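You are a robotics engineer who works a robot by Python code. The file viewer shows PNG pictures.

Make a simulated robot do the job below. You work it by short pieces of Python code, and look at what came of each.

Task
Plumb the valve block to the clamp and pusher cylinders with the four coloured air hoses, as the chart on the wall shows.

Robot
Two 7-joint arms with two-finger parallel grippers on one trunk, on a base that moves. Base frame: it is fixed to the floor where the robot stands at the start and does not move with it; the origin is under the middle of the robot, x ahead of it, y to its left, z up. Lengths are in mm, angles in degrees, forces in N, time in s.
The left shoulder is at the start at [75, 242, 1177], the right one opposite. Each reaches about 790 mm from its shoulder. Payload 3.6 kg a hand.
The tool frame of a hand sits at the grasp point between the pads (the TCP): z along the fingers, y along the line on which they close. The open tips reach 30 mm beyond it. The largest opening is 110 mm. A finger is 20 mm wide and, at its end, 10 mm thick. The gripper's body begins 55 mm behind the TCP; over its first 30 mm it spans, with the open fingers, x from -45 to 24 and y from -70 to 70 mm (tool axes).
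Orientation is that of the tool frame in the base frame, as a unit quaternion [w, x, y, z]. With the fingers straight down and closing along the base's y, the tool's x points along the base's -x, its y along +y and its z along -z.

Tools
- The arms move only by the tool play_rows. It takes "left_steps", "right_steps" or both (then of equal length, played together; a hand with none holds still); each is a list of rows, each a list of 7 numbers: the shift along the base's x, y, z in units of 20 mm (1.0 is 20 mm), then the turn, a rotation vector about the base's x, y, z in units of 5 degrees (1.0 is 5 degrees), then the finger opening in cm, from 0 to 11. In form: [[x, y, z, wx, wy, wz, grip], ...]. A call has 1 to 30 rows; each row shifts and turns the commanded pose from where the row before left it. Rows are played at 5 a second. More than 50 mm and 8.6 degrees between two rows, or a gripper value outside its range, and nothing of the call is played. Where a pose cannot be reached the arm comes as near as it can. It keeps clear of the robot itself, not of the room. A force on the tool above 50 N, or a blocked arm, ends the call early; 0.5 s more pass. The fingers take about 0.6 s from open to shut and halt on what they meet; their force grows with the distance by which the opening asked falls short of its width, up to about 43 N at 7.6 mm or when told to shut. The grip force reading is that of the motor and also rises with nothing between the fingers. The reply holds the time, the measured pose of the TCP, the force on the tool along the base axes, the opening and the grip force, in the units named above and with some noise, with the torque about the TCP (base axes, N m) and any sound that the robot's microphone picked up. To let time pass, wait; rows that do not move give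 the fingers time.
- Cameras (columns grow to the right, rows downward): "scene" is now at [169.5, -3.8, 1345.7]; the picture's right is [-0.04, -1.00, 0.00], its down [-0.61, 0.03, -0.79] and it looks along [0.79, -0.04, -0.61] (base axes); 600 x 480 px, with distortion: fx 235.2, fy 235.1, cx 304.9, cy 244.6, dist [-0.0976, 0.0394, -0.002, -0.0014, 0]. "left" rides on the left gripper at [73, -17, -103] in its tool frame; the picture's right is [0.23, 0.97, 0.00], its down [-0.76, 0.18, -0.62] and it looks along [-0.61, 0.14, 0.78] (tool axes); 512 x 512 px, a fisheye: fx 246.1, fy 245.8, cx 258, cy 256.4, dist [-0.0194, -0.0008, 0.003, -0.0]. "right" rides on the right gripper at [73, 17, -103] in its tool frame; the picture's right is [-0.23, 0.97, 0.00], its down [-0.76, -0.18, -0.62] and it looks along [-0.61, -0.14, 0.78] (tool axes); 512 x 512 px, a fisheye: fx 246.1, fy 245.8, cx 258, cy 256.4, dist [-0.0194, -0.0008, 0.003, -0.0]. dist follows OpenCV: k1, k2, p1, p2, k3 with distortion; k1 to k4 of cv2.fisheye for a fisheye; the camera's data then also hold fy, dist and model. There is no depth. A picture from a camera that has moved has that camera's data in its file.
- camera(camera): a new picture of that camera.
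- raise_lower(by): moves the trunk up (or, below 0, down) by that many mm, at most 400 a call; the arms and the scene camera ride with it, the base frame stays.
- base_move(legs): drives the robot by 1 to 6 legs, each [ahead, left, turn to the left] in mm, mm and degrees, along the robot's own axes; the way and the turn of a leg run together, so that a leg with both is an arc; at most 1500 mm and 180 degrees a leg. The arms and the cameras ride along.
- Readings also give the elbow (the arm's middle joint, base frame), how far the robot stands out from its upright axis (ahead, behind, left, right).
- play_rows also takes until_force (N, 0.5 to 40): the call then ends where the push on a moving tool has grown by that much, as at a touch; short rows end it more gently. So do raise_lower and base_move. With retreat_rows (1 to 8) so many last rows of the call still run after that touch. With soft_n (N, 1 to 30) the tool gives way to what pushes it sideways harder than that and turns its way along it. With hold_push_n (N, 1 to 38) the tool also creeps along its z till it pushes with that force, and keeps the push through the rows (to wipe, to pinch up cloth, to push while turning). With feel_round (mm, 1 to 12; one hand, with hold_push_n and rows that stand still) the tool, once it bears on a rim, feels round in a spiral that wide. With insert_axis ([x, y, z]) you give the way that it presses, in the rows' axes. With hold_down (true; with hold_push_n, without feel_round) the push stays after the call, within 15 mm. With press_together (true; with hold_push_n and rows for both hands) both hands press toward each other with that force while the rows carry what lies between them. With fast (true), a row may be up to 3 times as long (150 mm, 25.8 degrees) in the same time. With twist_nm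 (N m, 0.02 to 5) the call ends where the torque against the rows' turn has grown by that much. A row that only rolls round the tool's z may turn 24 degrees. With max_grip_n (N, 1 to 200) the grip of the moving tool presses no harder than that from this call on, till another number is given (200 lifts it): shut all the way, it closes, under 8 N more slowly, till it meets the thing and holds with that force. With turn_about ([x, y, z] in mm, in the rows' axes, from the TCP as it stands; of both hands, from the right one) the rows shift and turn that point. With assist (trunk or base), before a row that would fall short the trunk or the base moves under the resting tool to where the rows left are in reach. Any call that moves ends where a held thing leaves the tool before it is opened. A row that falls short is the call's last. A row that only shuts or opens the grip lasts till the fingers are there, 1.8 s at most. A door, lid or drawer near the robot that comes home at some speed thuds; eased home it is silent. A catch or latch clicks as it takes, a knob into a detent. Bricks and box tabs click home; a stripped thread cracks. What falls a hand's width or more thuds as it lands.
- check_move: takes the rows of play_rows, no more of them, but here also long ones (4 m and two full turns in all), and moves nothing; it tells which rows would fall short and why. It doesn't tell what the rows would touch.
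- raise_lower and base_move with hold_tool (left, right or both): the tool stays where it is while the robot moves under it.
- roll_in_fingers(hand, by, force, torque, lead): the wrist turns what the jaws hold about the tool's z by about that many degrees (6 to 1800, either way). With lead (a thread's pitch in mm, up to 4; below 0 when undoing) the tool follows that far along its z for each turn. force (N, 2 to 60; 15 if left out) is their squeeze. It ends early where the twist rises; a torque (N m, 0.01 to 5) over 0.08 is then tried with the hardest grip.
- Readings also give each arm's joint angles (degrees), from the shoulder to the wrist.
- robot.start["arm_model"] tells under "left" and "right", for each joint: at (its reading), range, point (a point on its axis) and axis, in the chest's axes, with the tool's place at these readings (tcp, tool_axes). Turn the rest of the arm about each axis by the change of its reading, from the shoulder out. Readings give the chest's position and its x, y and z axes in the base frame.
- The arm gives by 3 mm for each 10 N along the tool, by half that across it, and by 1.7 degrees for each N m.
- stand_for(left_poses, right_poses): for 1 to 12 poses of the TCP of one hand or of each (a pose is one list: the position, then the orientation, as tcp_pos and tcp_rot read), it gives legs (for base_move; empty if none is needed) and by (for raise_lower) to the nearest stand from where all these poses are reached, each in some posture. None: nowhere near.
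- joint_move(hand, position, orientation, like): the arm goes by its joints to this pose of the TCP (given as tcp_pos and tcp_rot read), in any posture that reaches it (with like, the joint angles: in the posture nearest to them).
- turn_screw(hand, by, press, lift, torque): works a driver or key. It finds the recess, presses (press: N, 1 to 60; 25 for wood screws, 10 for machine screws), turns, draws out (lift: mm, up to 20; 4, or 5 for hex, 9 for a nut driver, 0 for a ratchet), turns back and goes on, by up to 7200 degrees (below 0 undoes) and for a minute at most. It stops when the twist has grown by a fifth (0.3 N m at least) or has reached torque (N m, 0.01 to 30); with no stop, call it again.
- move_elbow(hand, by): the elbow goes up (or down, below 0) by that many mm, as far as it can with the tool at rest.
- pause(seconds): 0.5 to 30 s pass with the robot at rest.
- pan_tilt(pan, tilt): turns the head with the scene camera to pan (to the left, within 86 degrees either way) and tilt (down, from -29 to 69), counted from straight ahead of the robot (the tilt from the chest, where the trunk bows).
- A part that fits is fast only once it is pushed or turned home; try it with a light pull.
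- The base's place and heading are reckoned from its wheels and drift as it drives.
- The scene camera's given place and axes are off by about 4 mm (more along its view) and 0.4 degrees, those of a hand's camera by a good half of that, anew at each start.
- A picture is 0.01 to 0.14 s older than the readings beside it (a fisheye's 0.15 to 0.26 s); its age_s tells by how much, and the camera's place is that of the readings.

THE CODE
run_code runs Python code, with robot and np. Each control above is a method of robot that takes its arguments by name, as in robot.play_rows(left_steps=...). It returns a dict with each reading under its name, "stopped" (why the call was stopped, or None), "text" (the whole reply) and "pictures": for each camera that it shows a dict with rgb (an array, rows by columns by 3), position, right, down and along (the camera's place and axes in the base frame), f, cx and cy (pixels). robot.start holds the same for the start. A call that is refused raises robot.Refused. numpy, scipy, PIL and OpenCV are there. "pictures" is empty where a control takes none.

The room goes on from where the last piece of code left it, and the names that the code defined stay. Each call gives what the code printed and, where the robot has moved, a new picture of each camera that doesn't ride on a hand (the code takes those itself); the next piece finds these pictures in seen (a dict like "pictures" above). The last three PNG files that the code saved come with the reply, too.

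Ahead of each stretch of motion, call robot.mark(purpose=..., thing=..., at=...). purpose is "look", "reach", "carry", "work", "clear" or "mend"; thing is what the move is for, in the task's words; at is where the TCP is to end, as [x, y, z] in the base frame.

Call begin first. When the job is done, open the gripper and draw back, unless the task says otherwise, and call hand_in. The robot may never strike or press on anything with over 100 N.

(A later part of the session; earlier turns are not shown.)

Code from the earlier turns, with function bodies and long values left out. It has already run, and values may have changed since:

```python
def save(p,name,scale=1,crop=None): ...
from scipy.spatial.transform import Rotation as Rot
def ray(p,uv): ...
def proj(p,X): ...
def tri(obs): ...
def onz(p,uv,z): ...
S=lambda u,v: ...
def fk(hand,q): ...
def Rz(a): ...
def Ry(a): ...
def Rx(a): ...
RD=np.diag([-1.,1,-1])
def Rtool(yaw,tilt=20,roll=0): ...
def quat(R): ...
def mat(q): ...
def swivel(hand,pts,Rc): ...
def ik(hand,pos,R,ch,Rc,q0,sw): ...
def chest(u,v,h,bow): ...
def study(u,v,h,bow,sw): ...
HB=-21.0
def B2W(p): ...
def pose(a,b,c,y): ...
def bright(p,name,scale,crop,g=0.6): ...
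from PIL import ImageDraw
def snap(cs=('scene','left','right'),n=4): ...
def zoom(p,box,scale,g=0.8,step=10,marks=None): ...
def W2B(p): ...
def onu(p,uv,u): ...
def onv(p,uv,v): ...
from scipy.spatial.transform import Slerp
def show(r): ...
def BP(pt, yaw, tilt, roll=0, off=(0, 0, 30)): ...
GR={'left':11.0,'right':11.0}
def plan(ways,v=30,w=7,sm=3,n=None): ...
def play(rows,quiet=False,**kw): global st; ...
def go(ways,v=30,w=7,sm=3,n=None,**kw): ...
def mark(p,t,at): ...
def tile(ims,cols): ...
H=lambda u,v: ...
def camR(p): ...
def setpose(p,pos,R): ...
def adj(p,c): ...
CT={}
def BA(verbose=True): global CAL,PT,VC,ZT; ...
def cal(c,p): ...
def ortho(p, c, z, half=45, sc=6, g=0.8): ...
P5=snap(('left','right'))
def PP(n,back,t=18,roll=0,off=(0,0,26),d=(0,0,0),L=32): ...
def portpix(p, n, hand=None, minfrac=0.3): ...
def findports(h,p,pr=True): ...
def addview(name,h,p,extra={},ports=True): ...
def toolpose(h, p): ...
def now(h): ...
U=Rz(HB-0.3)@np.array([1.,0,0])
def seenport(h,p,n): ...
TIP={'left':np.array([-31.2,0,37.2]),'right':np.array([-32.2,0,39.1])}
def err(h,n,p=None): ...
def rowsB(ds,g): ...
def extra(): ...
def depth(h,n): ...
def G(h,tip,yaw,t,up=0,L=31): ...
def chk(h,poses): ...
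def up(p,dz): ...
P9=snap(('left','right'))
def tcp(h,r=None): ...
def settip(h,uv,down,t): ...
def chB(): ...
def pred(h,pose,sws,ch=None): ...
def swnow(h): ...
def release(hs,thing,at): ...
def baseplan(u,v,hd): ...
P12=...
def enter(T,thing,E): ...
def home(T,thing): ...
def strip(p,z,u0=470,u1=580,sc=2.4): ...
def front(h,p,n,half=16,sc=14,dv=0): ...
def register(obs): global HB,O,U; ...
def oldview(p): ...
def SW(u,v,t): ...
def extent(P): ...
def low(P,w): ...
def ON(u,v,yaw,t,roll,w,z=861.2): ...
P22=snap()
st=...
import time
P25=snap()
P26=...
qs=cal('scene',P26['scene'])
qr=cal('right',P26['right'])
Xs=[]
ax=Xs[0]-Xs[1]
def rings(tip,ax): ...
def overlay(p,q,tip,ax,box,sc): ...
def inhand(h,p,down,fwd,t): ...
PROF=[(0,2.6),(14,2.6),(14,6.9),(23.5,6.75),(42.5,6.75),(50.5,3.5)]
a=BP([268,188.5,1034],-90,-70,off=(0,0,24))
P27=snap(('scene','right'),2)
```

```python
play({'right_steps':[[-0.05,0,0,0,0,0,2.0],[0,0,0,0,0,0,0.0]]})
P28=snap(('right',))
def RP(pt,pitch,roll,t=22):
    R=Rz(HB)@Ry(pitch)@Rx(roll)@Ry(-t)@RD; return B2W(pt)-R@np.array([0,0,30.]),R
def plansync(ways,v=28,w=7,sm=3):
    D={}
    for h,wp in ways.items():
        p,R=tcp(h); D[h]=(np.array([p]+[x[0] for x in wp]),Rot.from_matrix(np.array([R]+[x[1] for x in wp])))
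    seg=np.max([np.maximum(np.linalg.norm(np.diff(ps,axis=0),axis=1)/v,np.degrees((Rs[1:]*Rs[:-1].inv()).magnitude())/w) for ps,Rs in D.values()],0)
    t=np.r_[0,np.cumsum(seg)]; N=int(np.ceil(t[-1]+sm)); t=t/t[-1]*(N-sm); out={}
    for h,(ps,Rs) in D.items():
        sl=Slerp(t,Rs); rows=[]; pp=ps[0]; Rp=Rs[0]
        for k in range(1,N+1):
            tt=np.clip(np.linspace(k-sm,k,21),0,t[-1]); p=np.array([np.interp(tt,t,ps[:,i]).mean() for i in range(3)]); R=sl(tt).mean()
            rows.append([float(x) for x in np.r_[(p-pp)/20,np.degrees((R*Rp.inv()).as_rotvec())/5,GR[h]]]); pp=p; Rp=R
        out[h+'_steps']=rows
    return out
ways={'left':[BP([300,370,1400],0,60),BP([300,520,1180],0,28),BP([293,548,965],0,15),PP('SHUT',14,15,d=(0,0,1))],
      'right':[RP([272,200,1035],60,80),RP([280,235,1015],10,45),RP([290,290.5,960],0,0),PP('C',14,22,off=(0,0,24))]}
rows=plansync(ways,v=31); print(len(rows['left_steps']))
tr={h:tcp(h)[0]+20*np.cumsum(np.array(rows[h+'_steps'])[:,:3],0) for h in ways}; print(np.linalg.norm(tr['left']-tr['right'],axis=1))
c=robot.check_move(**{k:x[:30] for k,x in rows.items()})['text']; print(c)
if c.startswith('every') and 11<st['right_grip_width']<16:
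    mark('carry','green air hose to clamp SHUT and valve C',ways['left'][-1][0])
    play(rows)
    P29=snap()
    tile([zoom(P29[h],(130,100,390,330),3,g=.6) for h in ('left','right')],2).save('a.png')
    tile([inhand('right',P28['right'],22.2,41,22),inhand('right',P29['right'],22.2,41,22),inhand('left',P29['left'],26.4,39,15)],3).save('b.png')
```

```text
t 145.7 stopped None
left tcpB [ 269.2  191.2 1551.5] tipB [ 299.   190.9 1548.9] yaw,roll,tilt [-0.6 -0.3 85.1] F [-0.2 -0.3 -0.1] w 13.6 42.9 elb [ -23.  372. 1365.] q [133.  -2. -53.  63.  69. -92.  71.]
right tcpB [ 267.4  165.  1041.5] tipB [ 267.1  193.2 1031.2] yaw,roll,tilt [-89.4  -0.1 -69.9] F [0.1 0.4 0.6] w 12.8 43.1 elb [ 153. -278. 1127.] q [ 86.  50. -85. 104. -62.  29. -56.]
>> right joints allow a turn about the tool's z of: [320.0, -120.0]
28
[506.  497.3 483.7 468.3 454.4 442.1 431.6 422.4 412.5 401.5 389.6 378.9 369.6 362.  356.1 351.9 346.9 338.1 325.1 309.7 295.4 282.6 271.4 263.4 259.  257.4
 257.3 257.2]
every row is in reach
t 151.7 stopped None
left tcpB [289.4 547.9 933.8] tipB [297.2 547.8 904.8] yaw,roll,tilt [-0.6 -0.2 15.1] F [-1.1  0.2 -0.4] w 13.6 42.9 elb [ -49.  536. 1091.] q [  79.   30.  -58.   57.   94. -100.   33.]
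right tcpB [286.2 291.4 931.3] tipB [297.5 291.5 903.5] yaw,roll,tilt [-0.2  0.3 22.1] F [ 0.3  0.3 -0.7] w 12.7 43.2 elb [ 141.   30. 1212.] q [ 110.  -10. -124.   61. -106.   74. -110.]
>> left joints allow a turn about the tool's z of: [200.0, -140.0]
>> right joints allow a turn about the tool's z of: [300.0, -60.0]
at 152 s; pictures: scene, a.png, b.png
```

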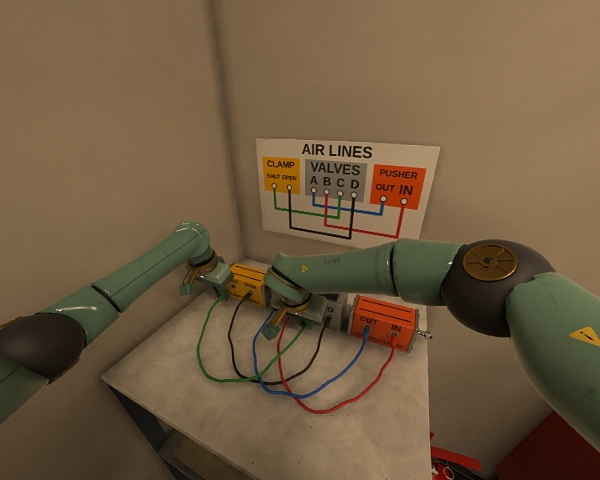

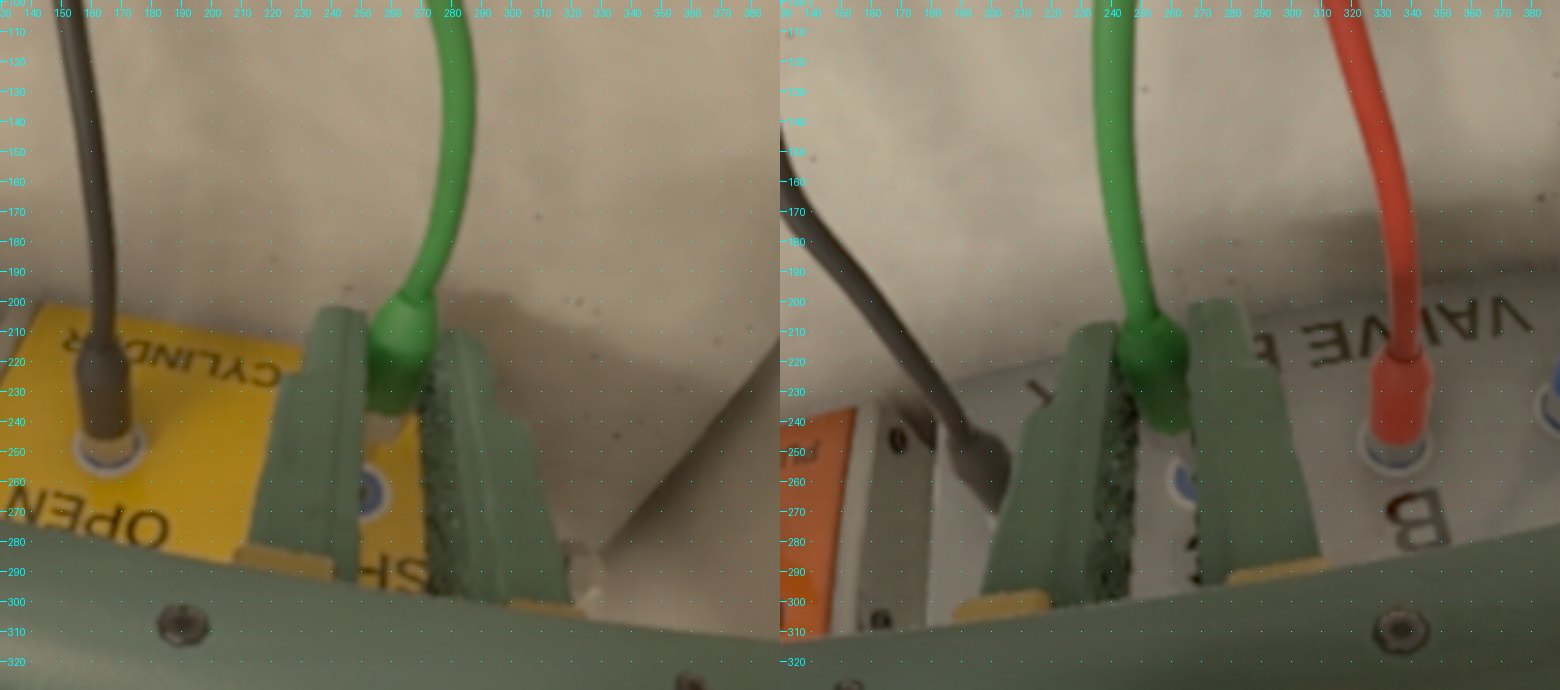

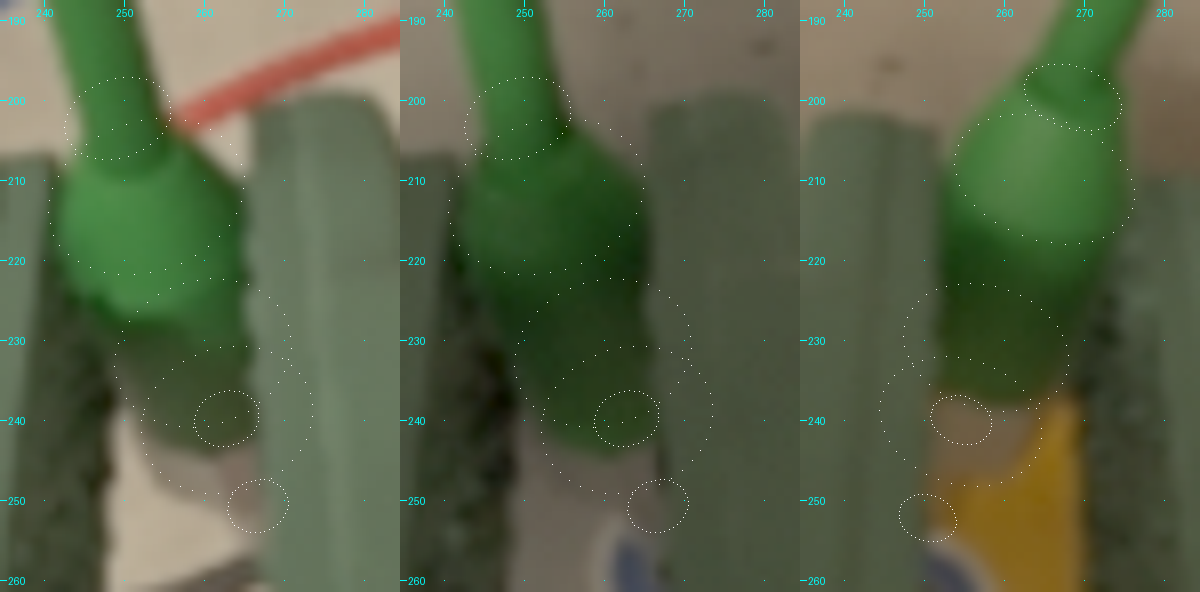

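```python
settip('left',(259,238.0),25.8,15); settip('right',(260,244.3),20.5,21)
TIP['left'][1]=-.7; TIP['right'][1]=.3
T={'left':'SHUT','right':'C'}; th='green air hose into clamp SHUT and valve C'
tile([front('left',P29['left'],n) for n in ('SHUT','OPEN','A')]+[front('right',P29['right'],n) for n in ('B','C','OUT')],3).save('a.png')
for h,n in T.items():
    t,R=toolpose(h,P29[h]); print(PT[n]-W2B(t+R@TIP[h]),Rot.from_matrix(Rz(-HB)@R@RD.T).as_euler('ZXY',degrees=True))
t,R=tcp('left'); qs=cal('scene',P29['scene']); overlay(qs,qs,t+R@TIP['left'],U,(205,275,245,310),20).save('b.png')
```

```text
left fwd 36.8 [-28.9   0.   34.4]
right fwd 40.8 [-30.8   0.   33.8]
[17.1  1.5  0.7] [ -0.6  -0.1 -15.1]
[12.  -1.1 -4.2] [ -0.2   0.2 -22.2]
at 152 s; pictures: a.png, b.png
```

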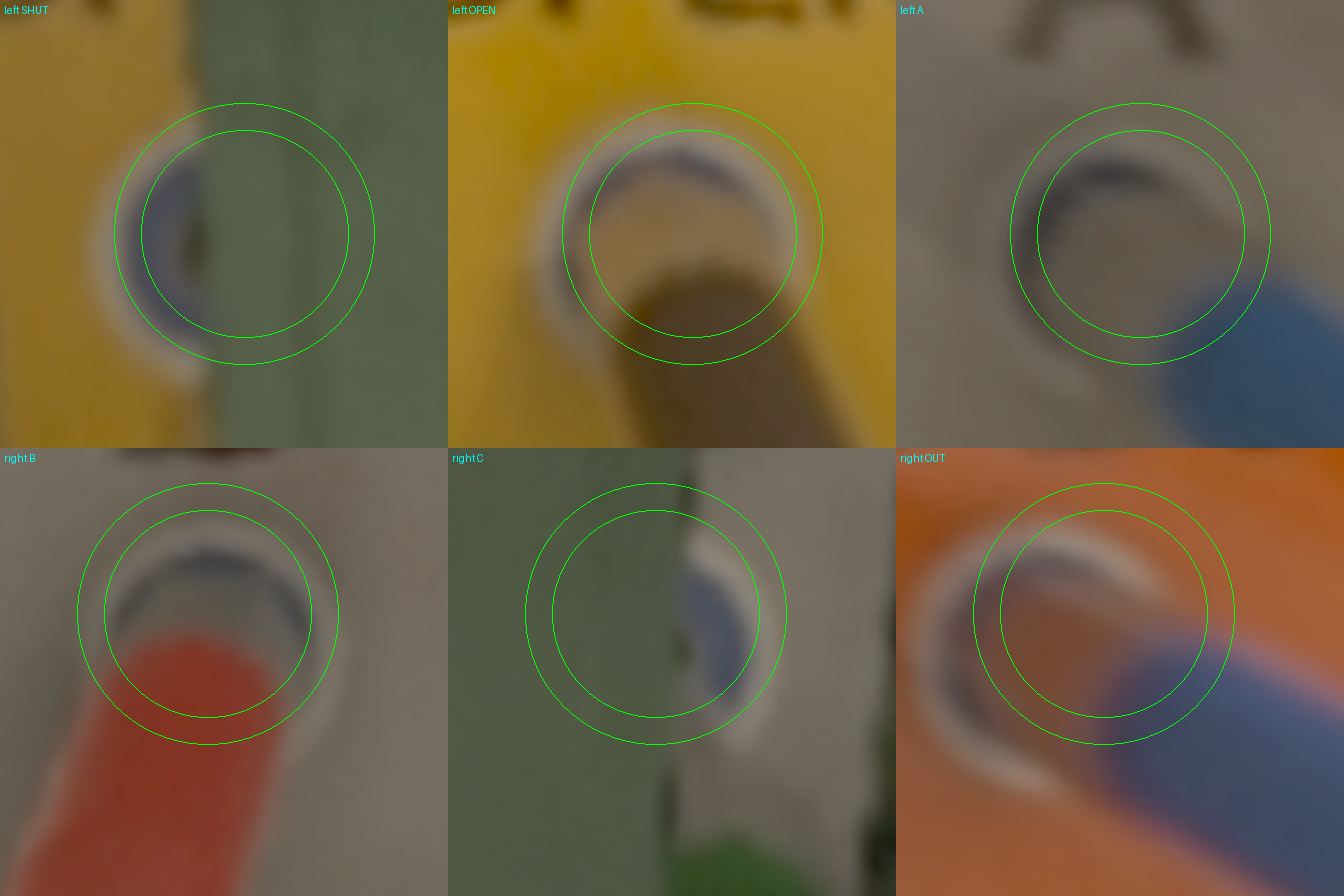

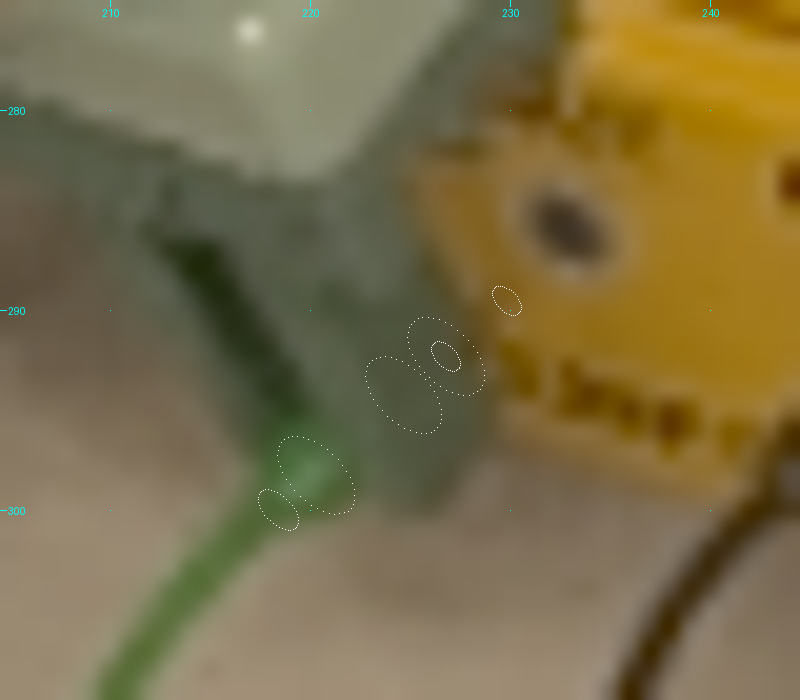

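```python
D=enter(T,th,{'left':[16.5,1.2,-1.4],'right':[14,.5,-4.0]})
if all(d[0]>5.5 for d in D.values()): home(T,th)
Q=snap(); tile([zoom(Q[h],(170,170,350,320),4,g=.6) for h in ('left','right')],2).save('a.png')
tile([front('left',Q['left'],n) for n in ('SHUT','OPEN','A')]+[front('right',Q['right'],n) for n in ('B','C','D')],3).save('b.png')
```

```text
153.7 left SHUT tip-port [ 1.7 -0.6 -0.6] F [ 0.2  0.8 -0.6] w 13.6 | stopped in row 7 (right hand): the force on the tool changed by as muc []
153.7 right C tip-port [-1.4  1.2 -1.8] F [-2.   0.2 -1. ] w 12.7 | stopped in row 7 (right hand): the force on the tool changed by as muc []
at 154 s; pictures: scene, a.png, b.png
```

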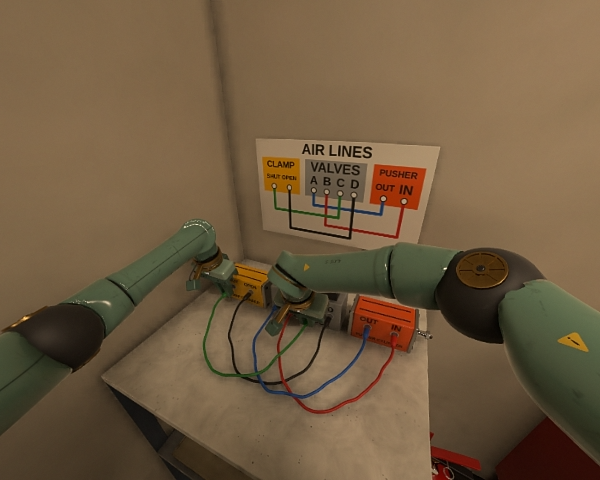

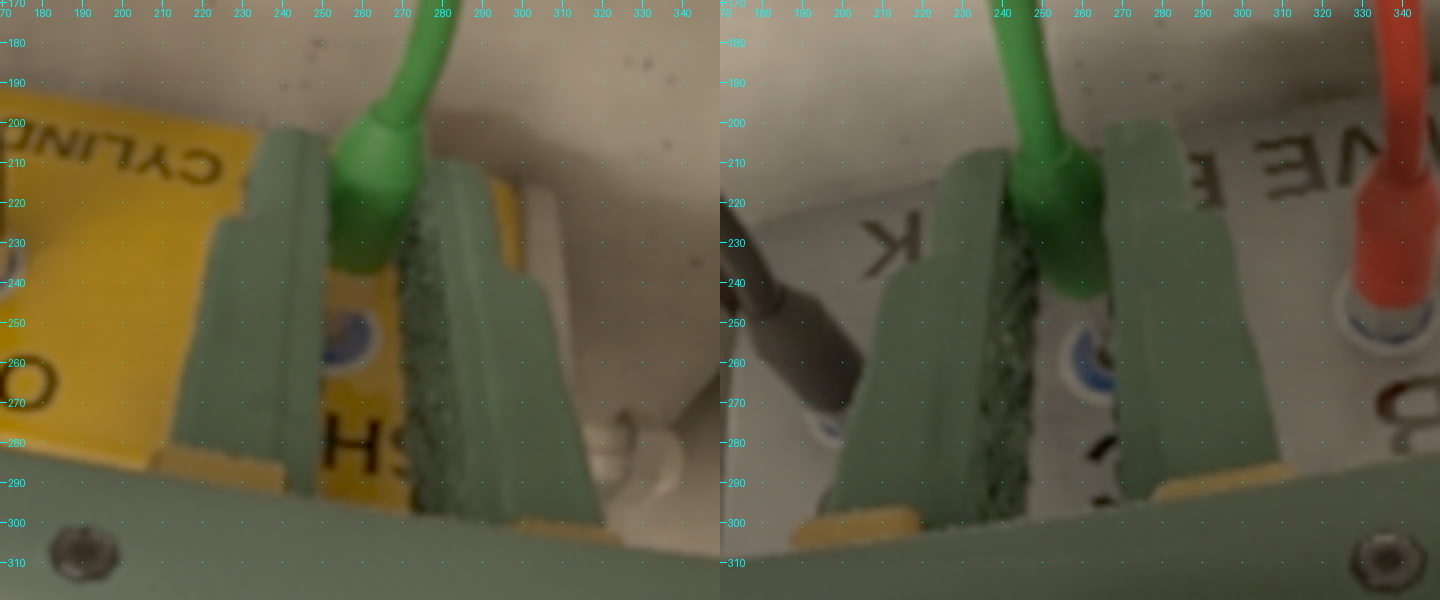

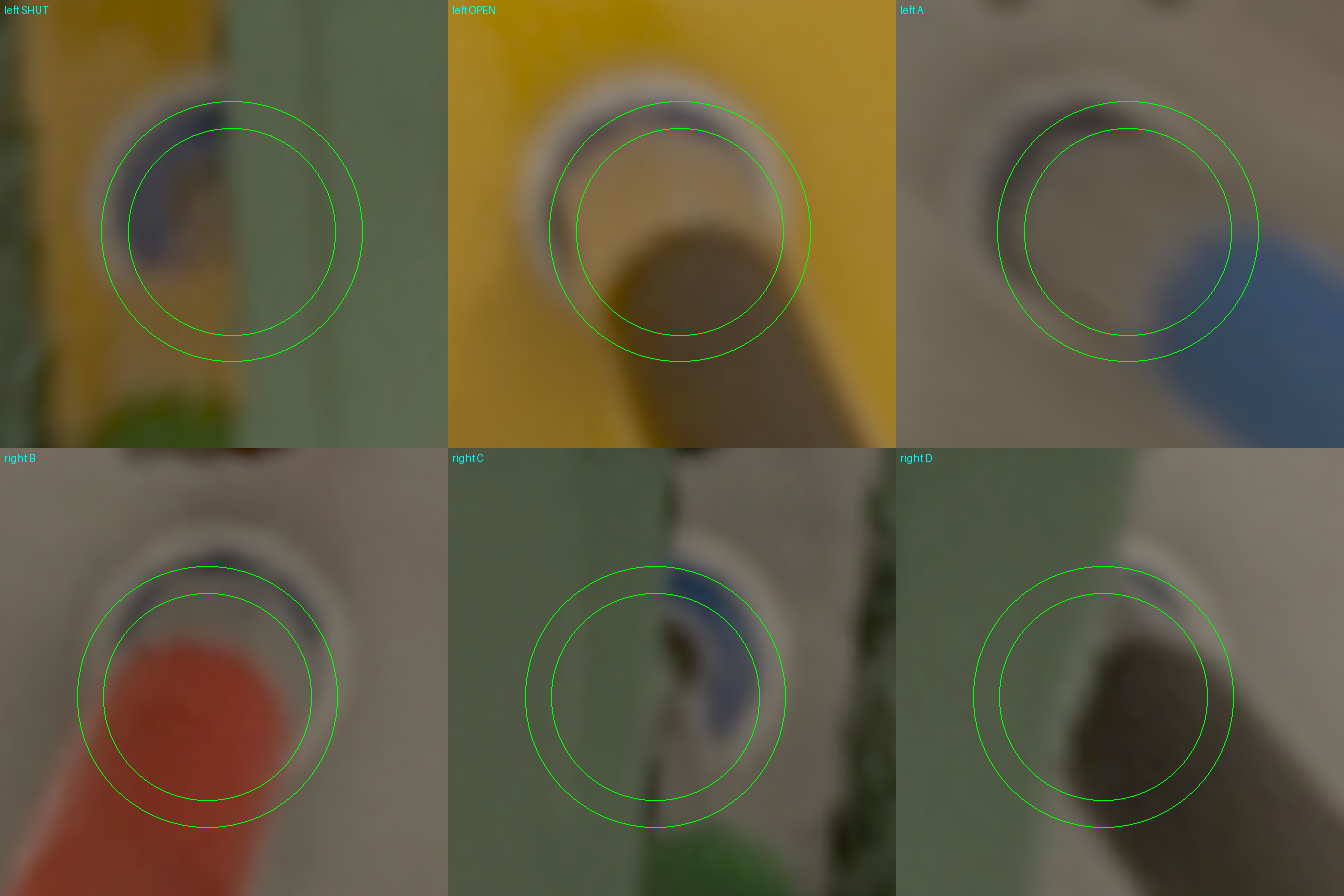

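```python
mark('work',th,now('right')[0]+U*15)
play({'left_steps':rowsB([[0,.4,.3],[0,.3,.3],[1,0,0]]+[[1.7,0,0]]*4,0),'right_steps':rowsB([[-1.5,-.2,1.1],[0,-.2,1.3],[1.5,0,0]]+[[2.2,0,0]]*4,0)},quiet=True,until_force=7)
D={h:depth(h,n) for h,n in T.items()}
if D['left'][0]>5.5 and D['right'][0]>3.5: home(T,th)
Q=snap(); tile([zoom(Q[h],(170,170,350,320),4,g=.6) for h in ('left','right')],2).save('a.png')
tile([front('left',Q['left'],n) for n in ('SHUT','OPEN','A')]+[front('right',Q['right'],n) for n in ('B','C','D')],3).save('b.png')
```

```text
155.5 left SHUT tip-port [ 6.9 -0.4 -0.9] F [-3.7 -1.6  0.8] w 13.6 |  []
155.5 right C tip-port [6.6 0.8 2.3] F [-3.1  2.5  1.6] w 12.7 |  []
157.6 left SHUT tip-port [13.9  0.5  1.1] F [-24.1  -6.9   2.5] w 13.6 |  ['heard: snap']
159.7 right C tip-port [12.8  2.2  1.8] F [-15.5  -2.6  -1.3] w 12.7 |  ['heard: snap']
161.2 left SHUT tip-port [12.6 -1.2  1. ] F [10.9  2.6  1.3] w 13.6 |  []
161.2 right C tip-port [12.9  2.2  2.6] F [2.9 2.5 2.1] w 12.7 |  []
at 161 s; pictures: scene, a.png, b.png
```

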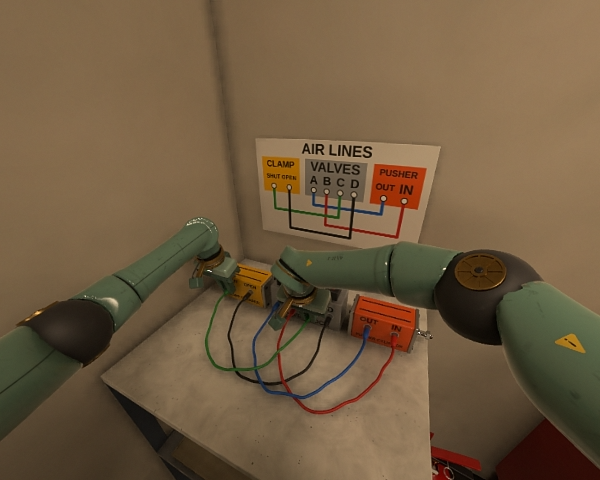

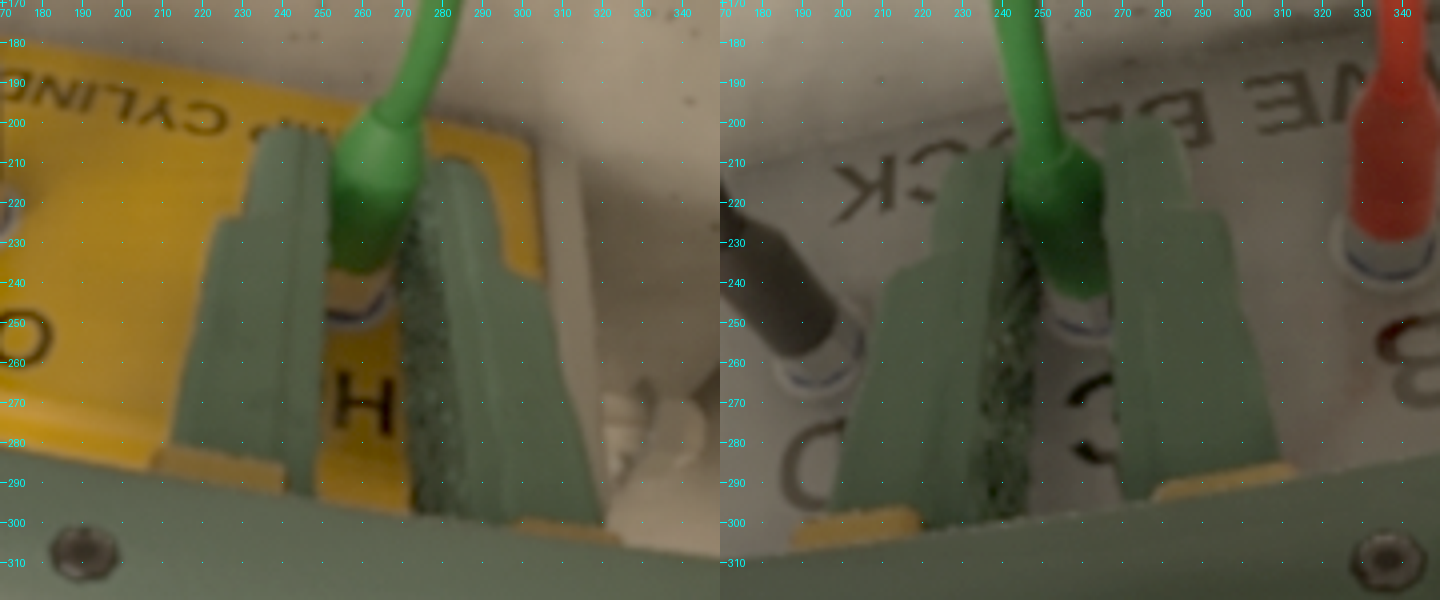

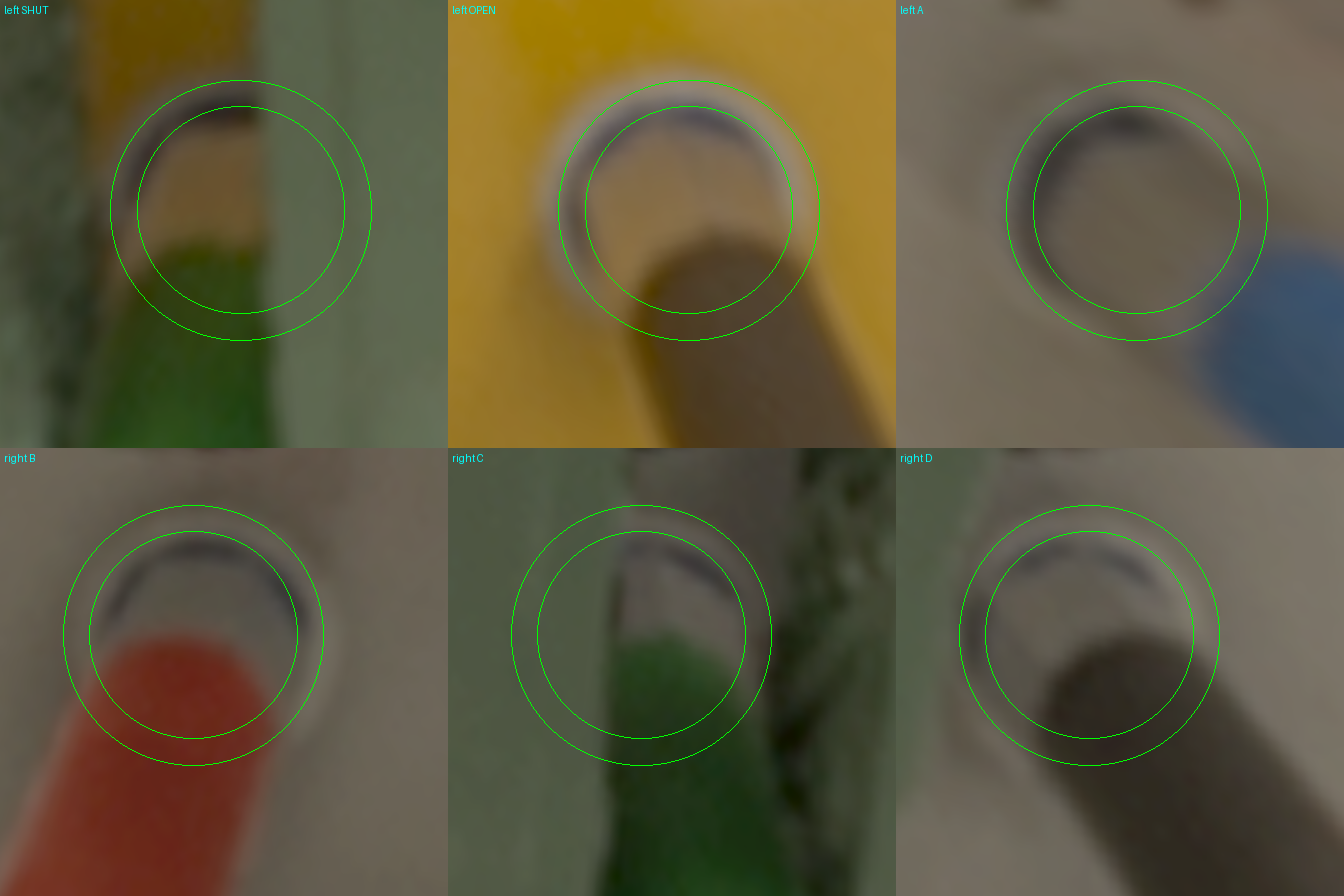

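```python
play({'right_steps':rowsB([[-1.2,0,0]]*2+[[0,0,0]]*2,0),'left_steps':rowsB([[1.5,0,0]]*2+[[0,0,0]]*2,0)},quiet=True)
depth('left','SHUT');d=depth('right','C')
if np.array(st['right_force'])@U>5 and d[0]>10.5:
    a=BP([270,470,1050],0,12); b=BP([255,150,1050],0,12)
    release(('left','right'),'green air hose',a[0])
    go({'left':[(*PP('SHUT',-4,15,d=(0,0,45)),2.8),(*a,7.0)],'right':[(*PP('C',-2,22,d=(0,0,45)),2.8),(*b,7.0)]},v=22)
    PF=snap(); save(PF['left'],'l.png',3,(0,60,512,330)); save(PF['right'],'r.png',3,(0,60,512,330)); save(PF['scene'],'s.png',4,(180,130,460,430))
```

```text
162.1 left SHUT tip-port [12.4 -0.2  1. ] F [-1.  -1.3  2.1] w 13.6 |  []
162.1 right C tip-port [13.2  1.3  2.1] F [ 8.5  3.8 -1.2] w 12.7 |  []
t 165.9 stopped None
left tcpB [ 264.4  470.2 1079.8] tipB [ 270.8  470.3 1050.5] yaw,roll,tilt [-0.1  0.4 12.3] F [-0.1 -0.5  1.4] w 69.4 0.0 elb [ -39.  537. 1160.] q [  94.   30.  -61.   72.  117. -128.   65.]
right tcpB [ 247.7  150.7 1078.8] tipB [ 254.   150.7 1049.5] yaw,roll,tilt [-0.2  0.  12.1] F [ 0.   0.4 -0.1] w 70.2 0.0 elb [ 145. -124. 1335.] q [ 133.   18. -118.   96.  -96.   86. -119.]
>> left joints allow a turn about the tool's z of: [250.0, -120.0]
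>> right joints allow a turn about the tool's z of: [320.0, -50.0]
at 166 s; pictures: scene, l.png, r.png, s.png
```

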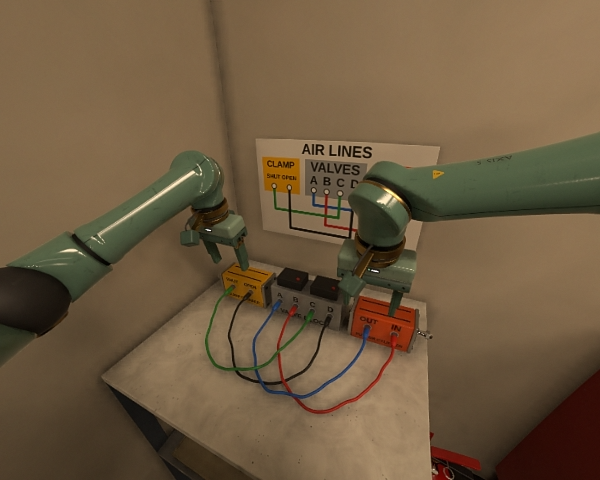

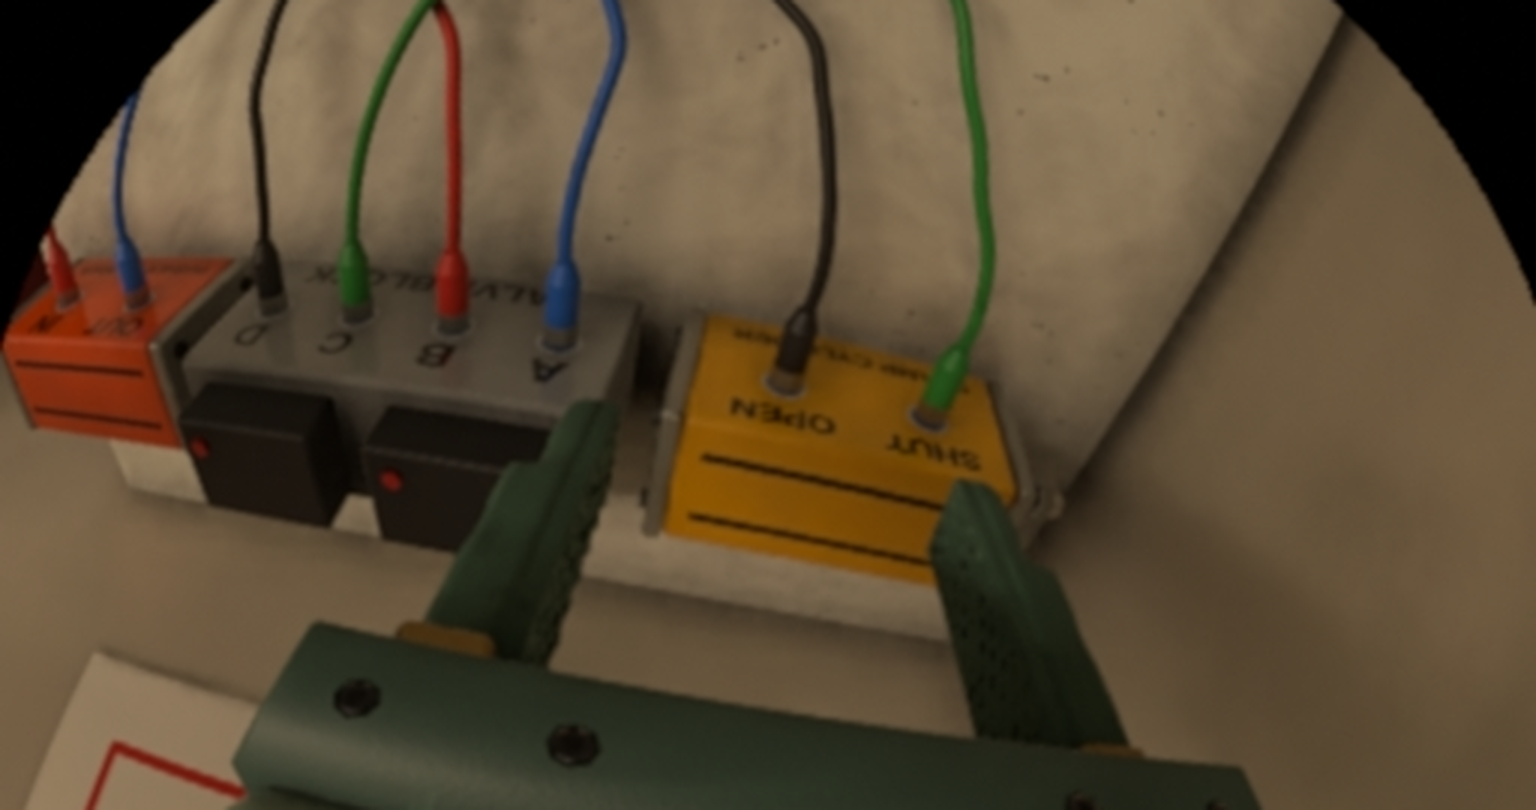

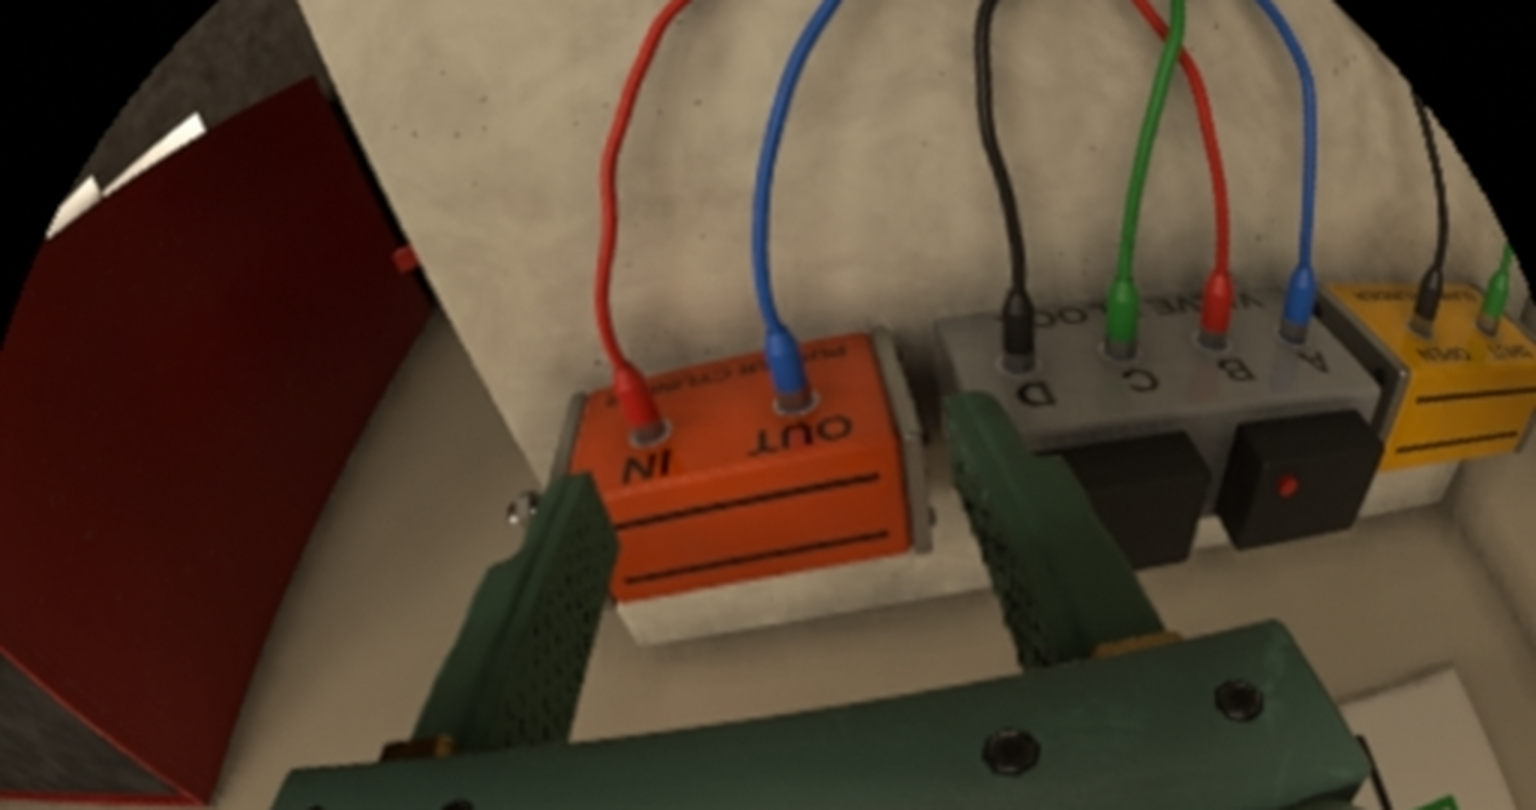

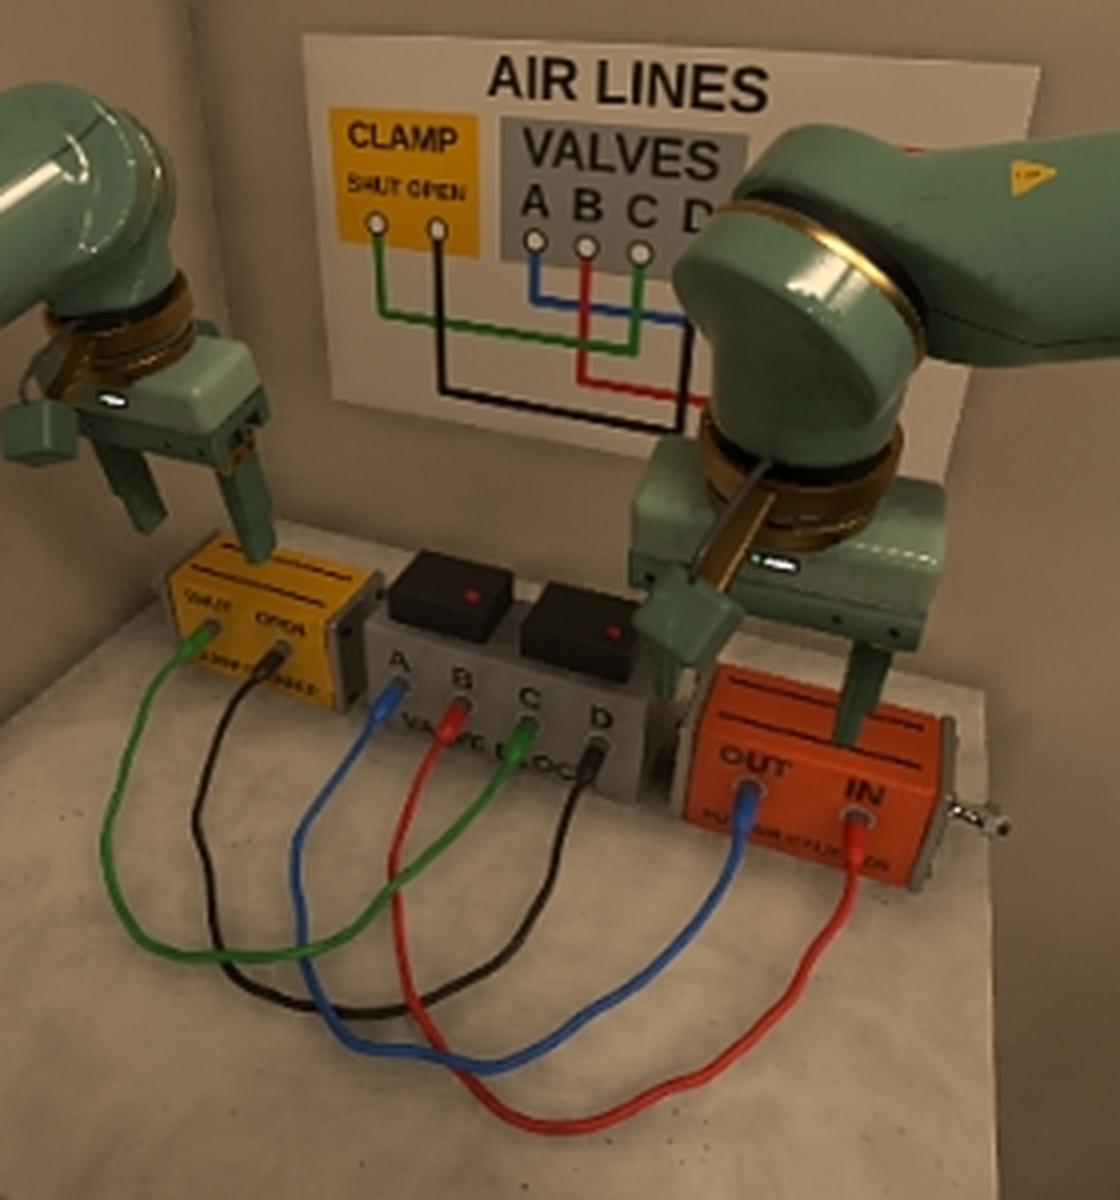

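Request:
hand_in()

```text
Handed in.
```

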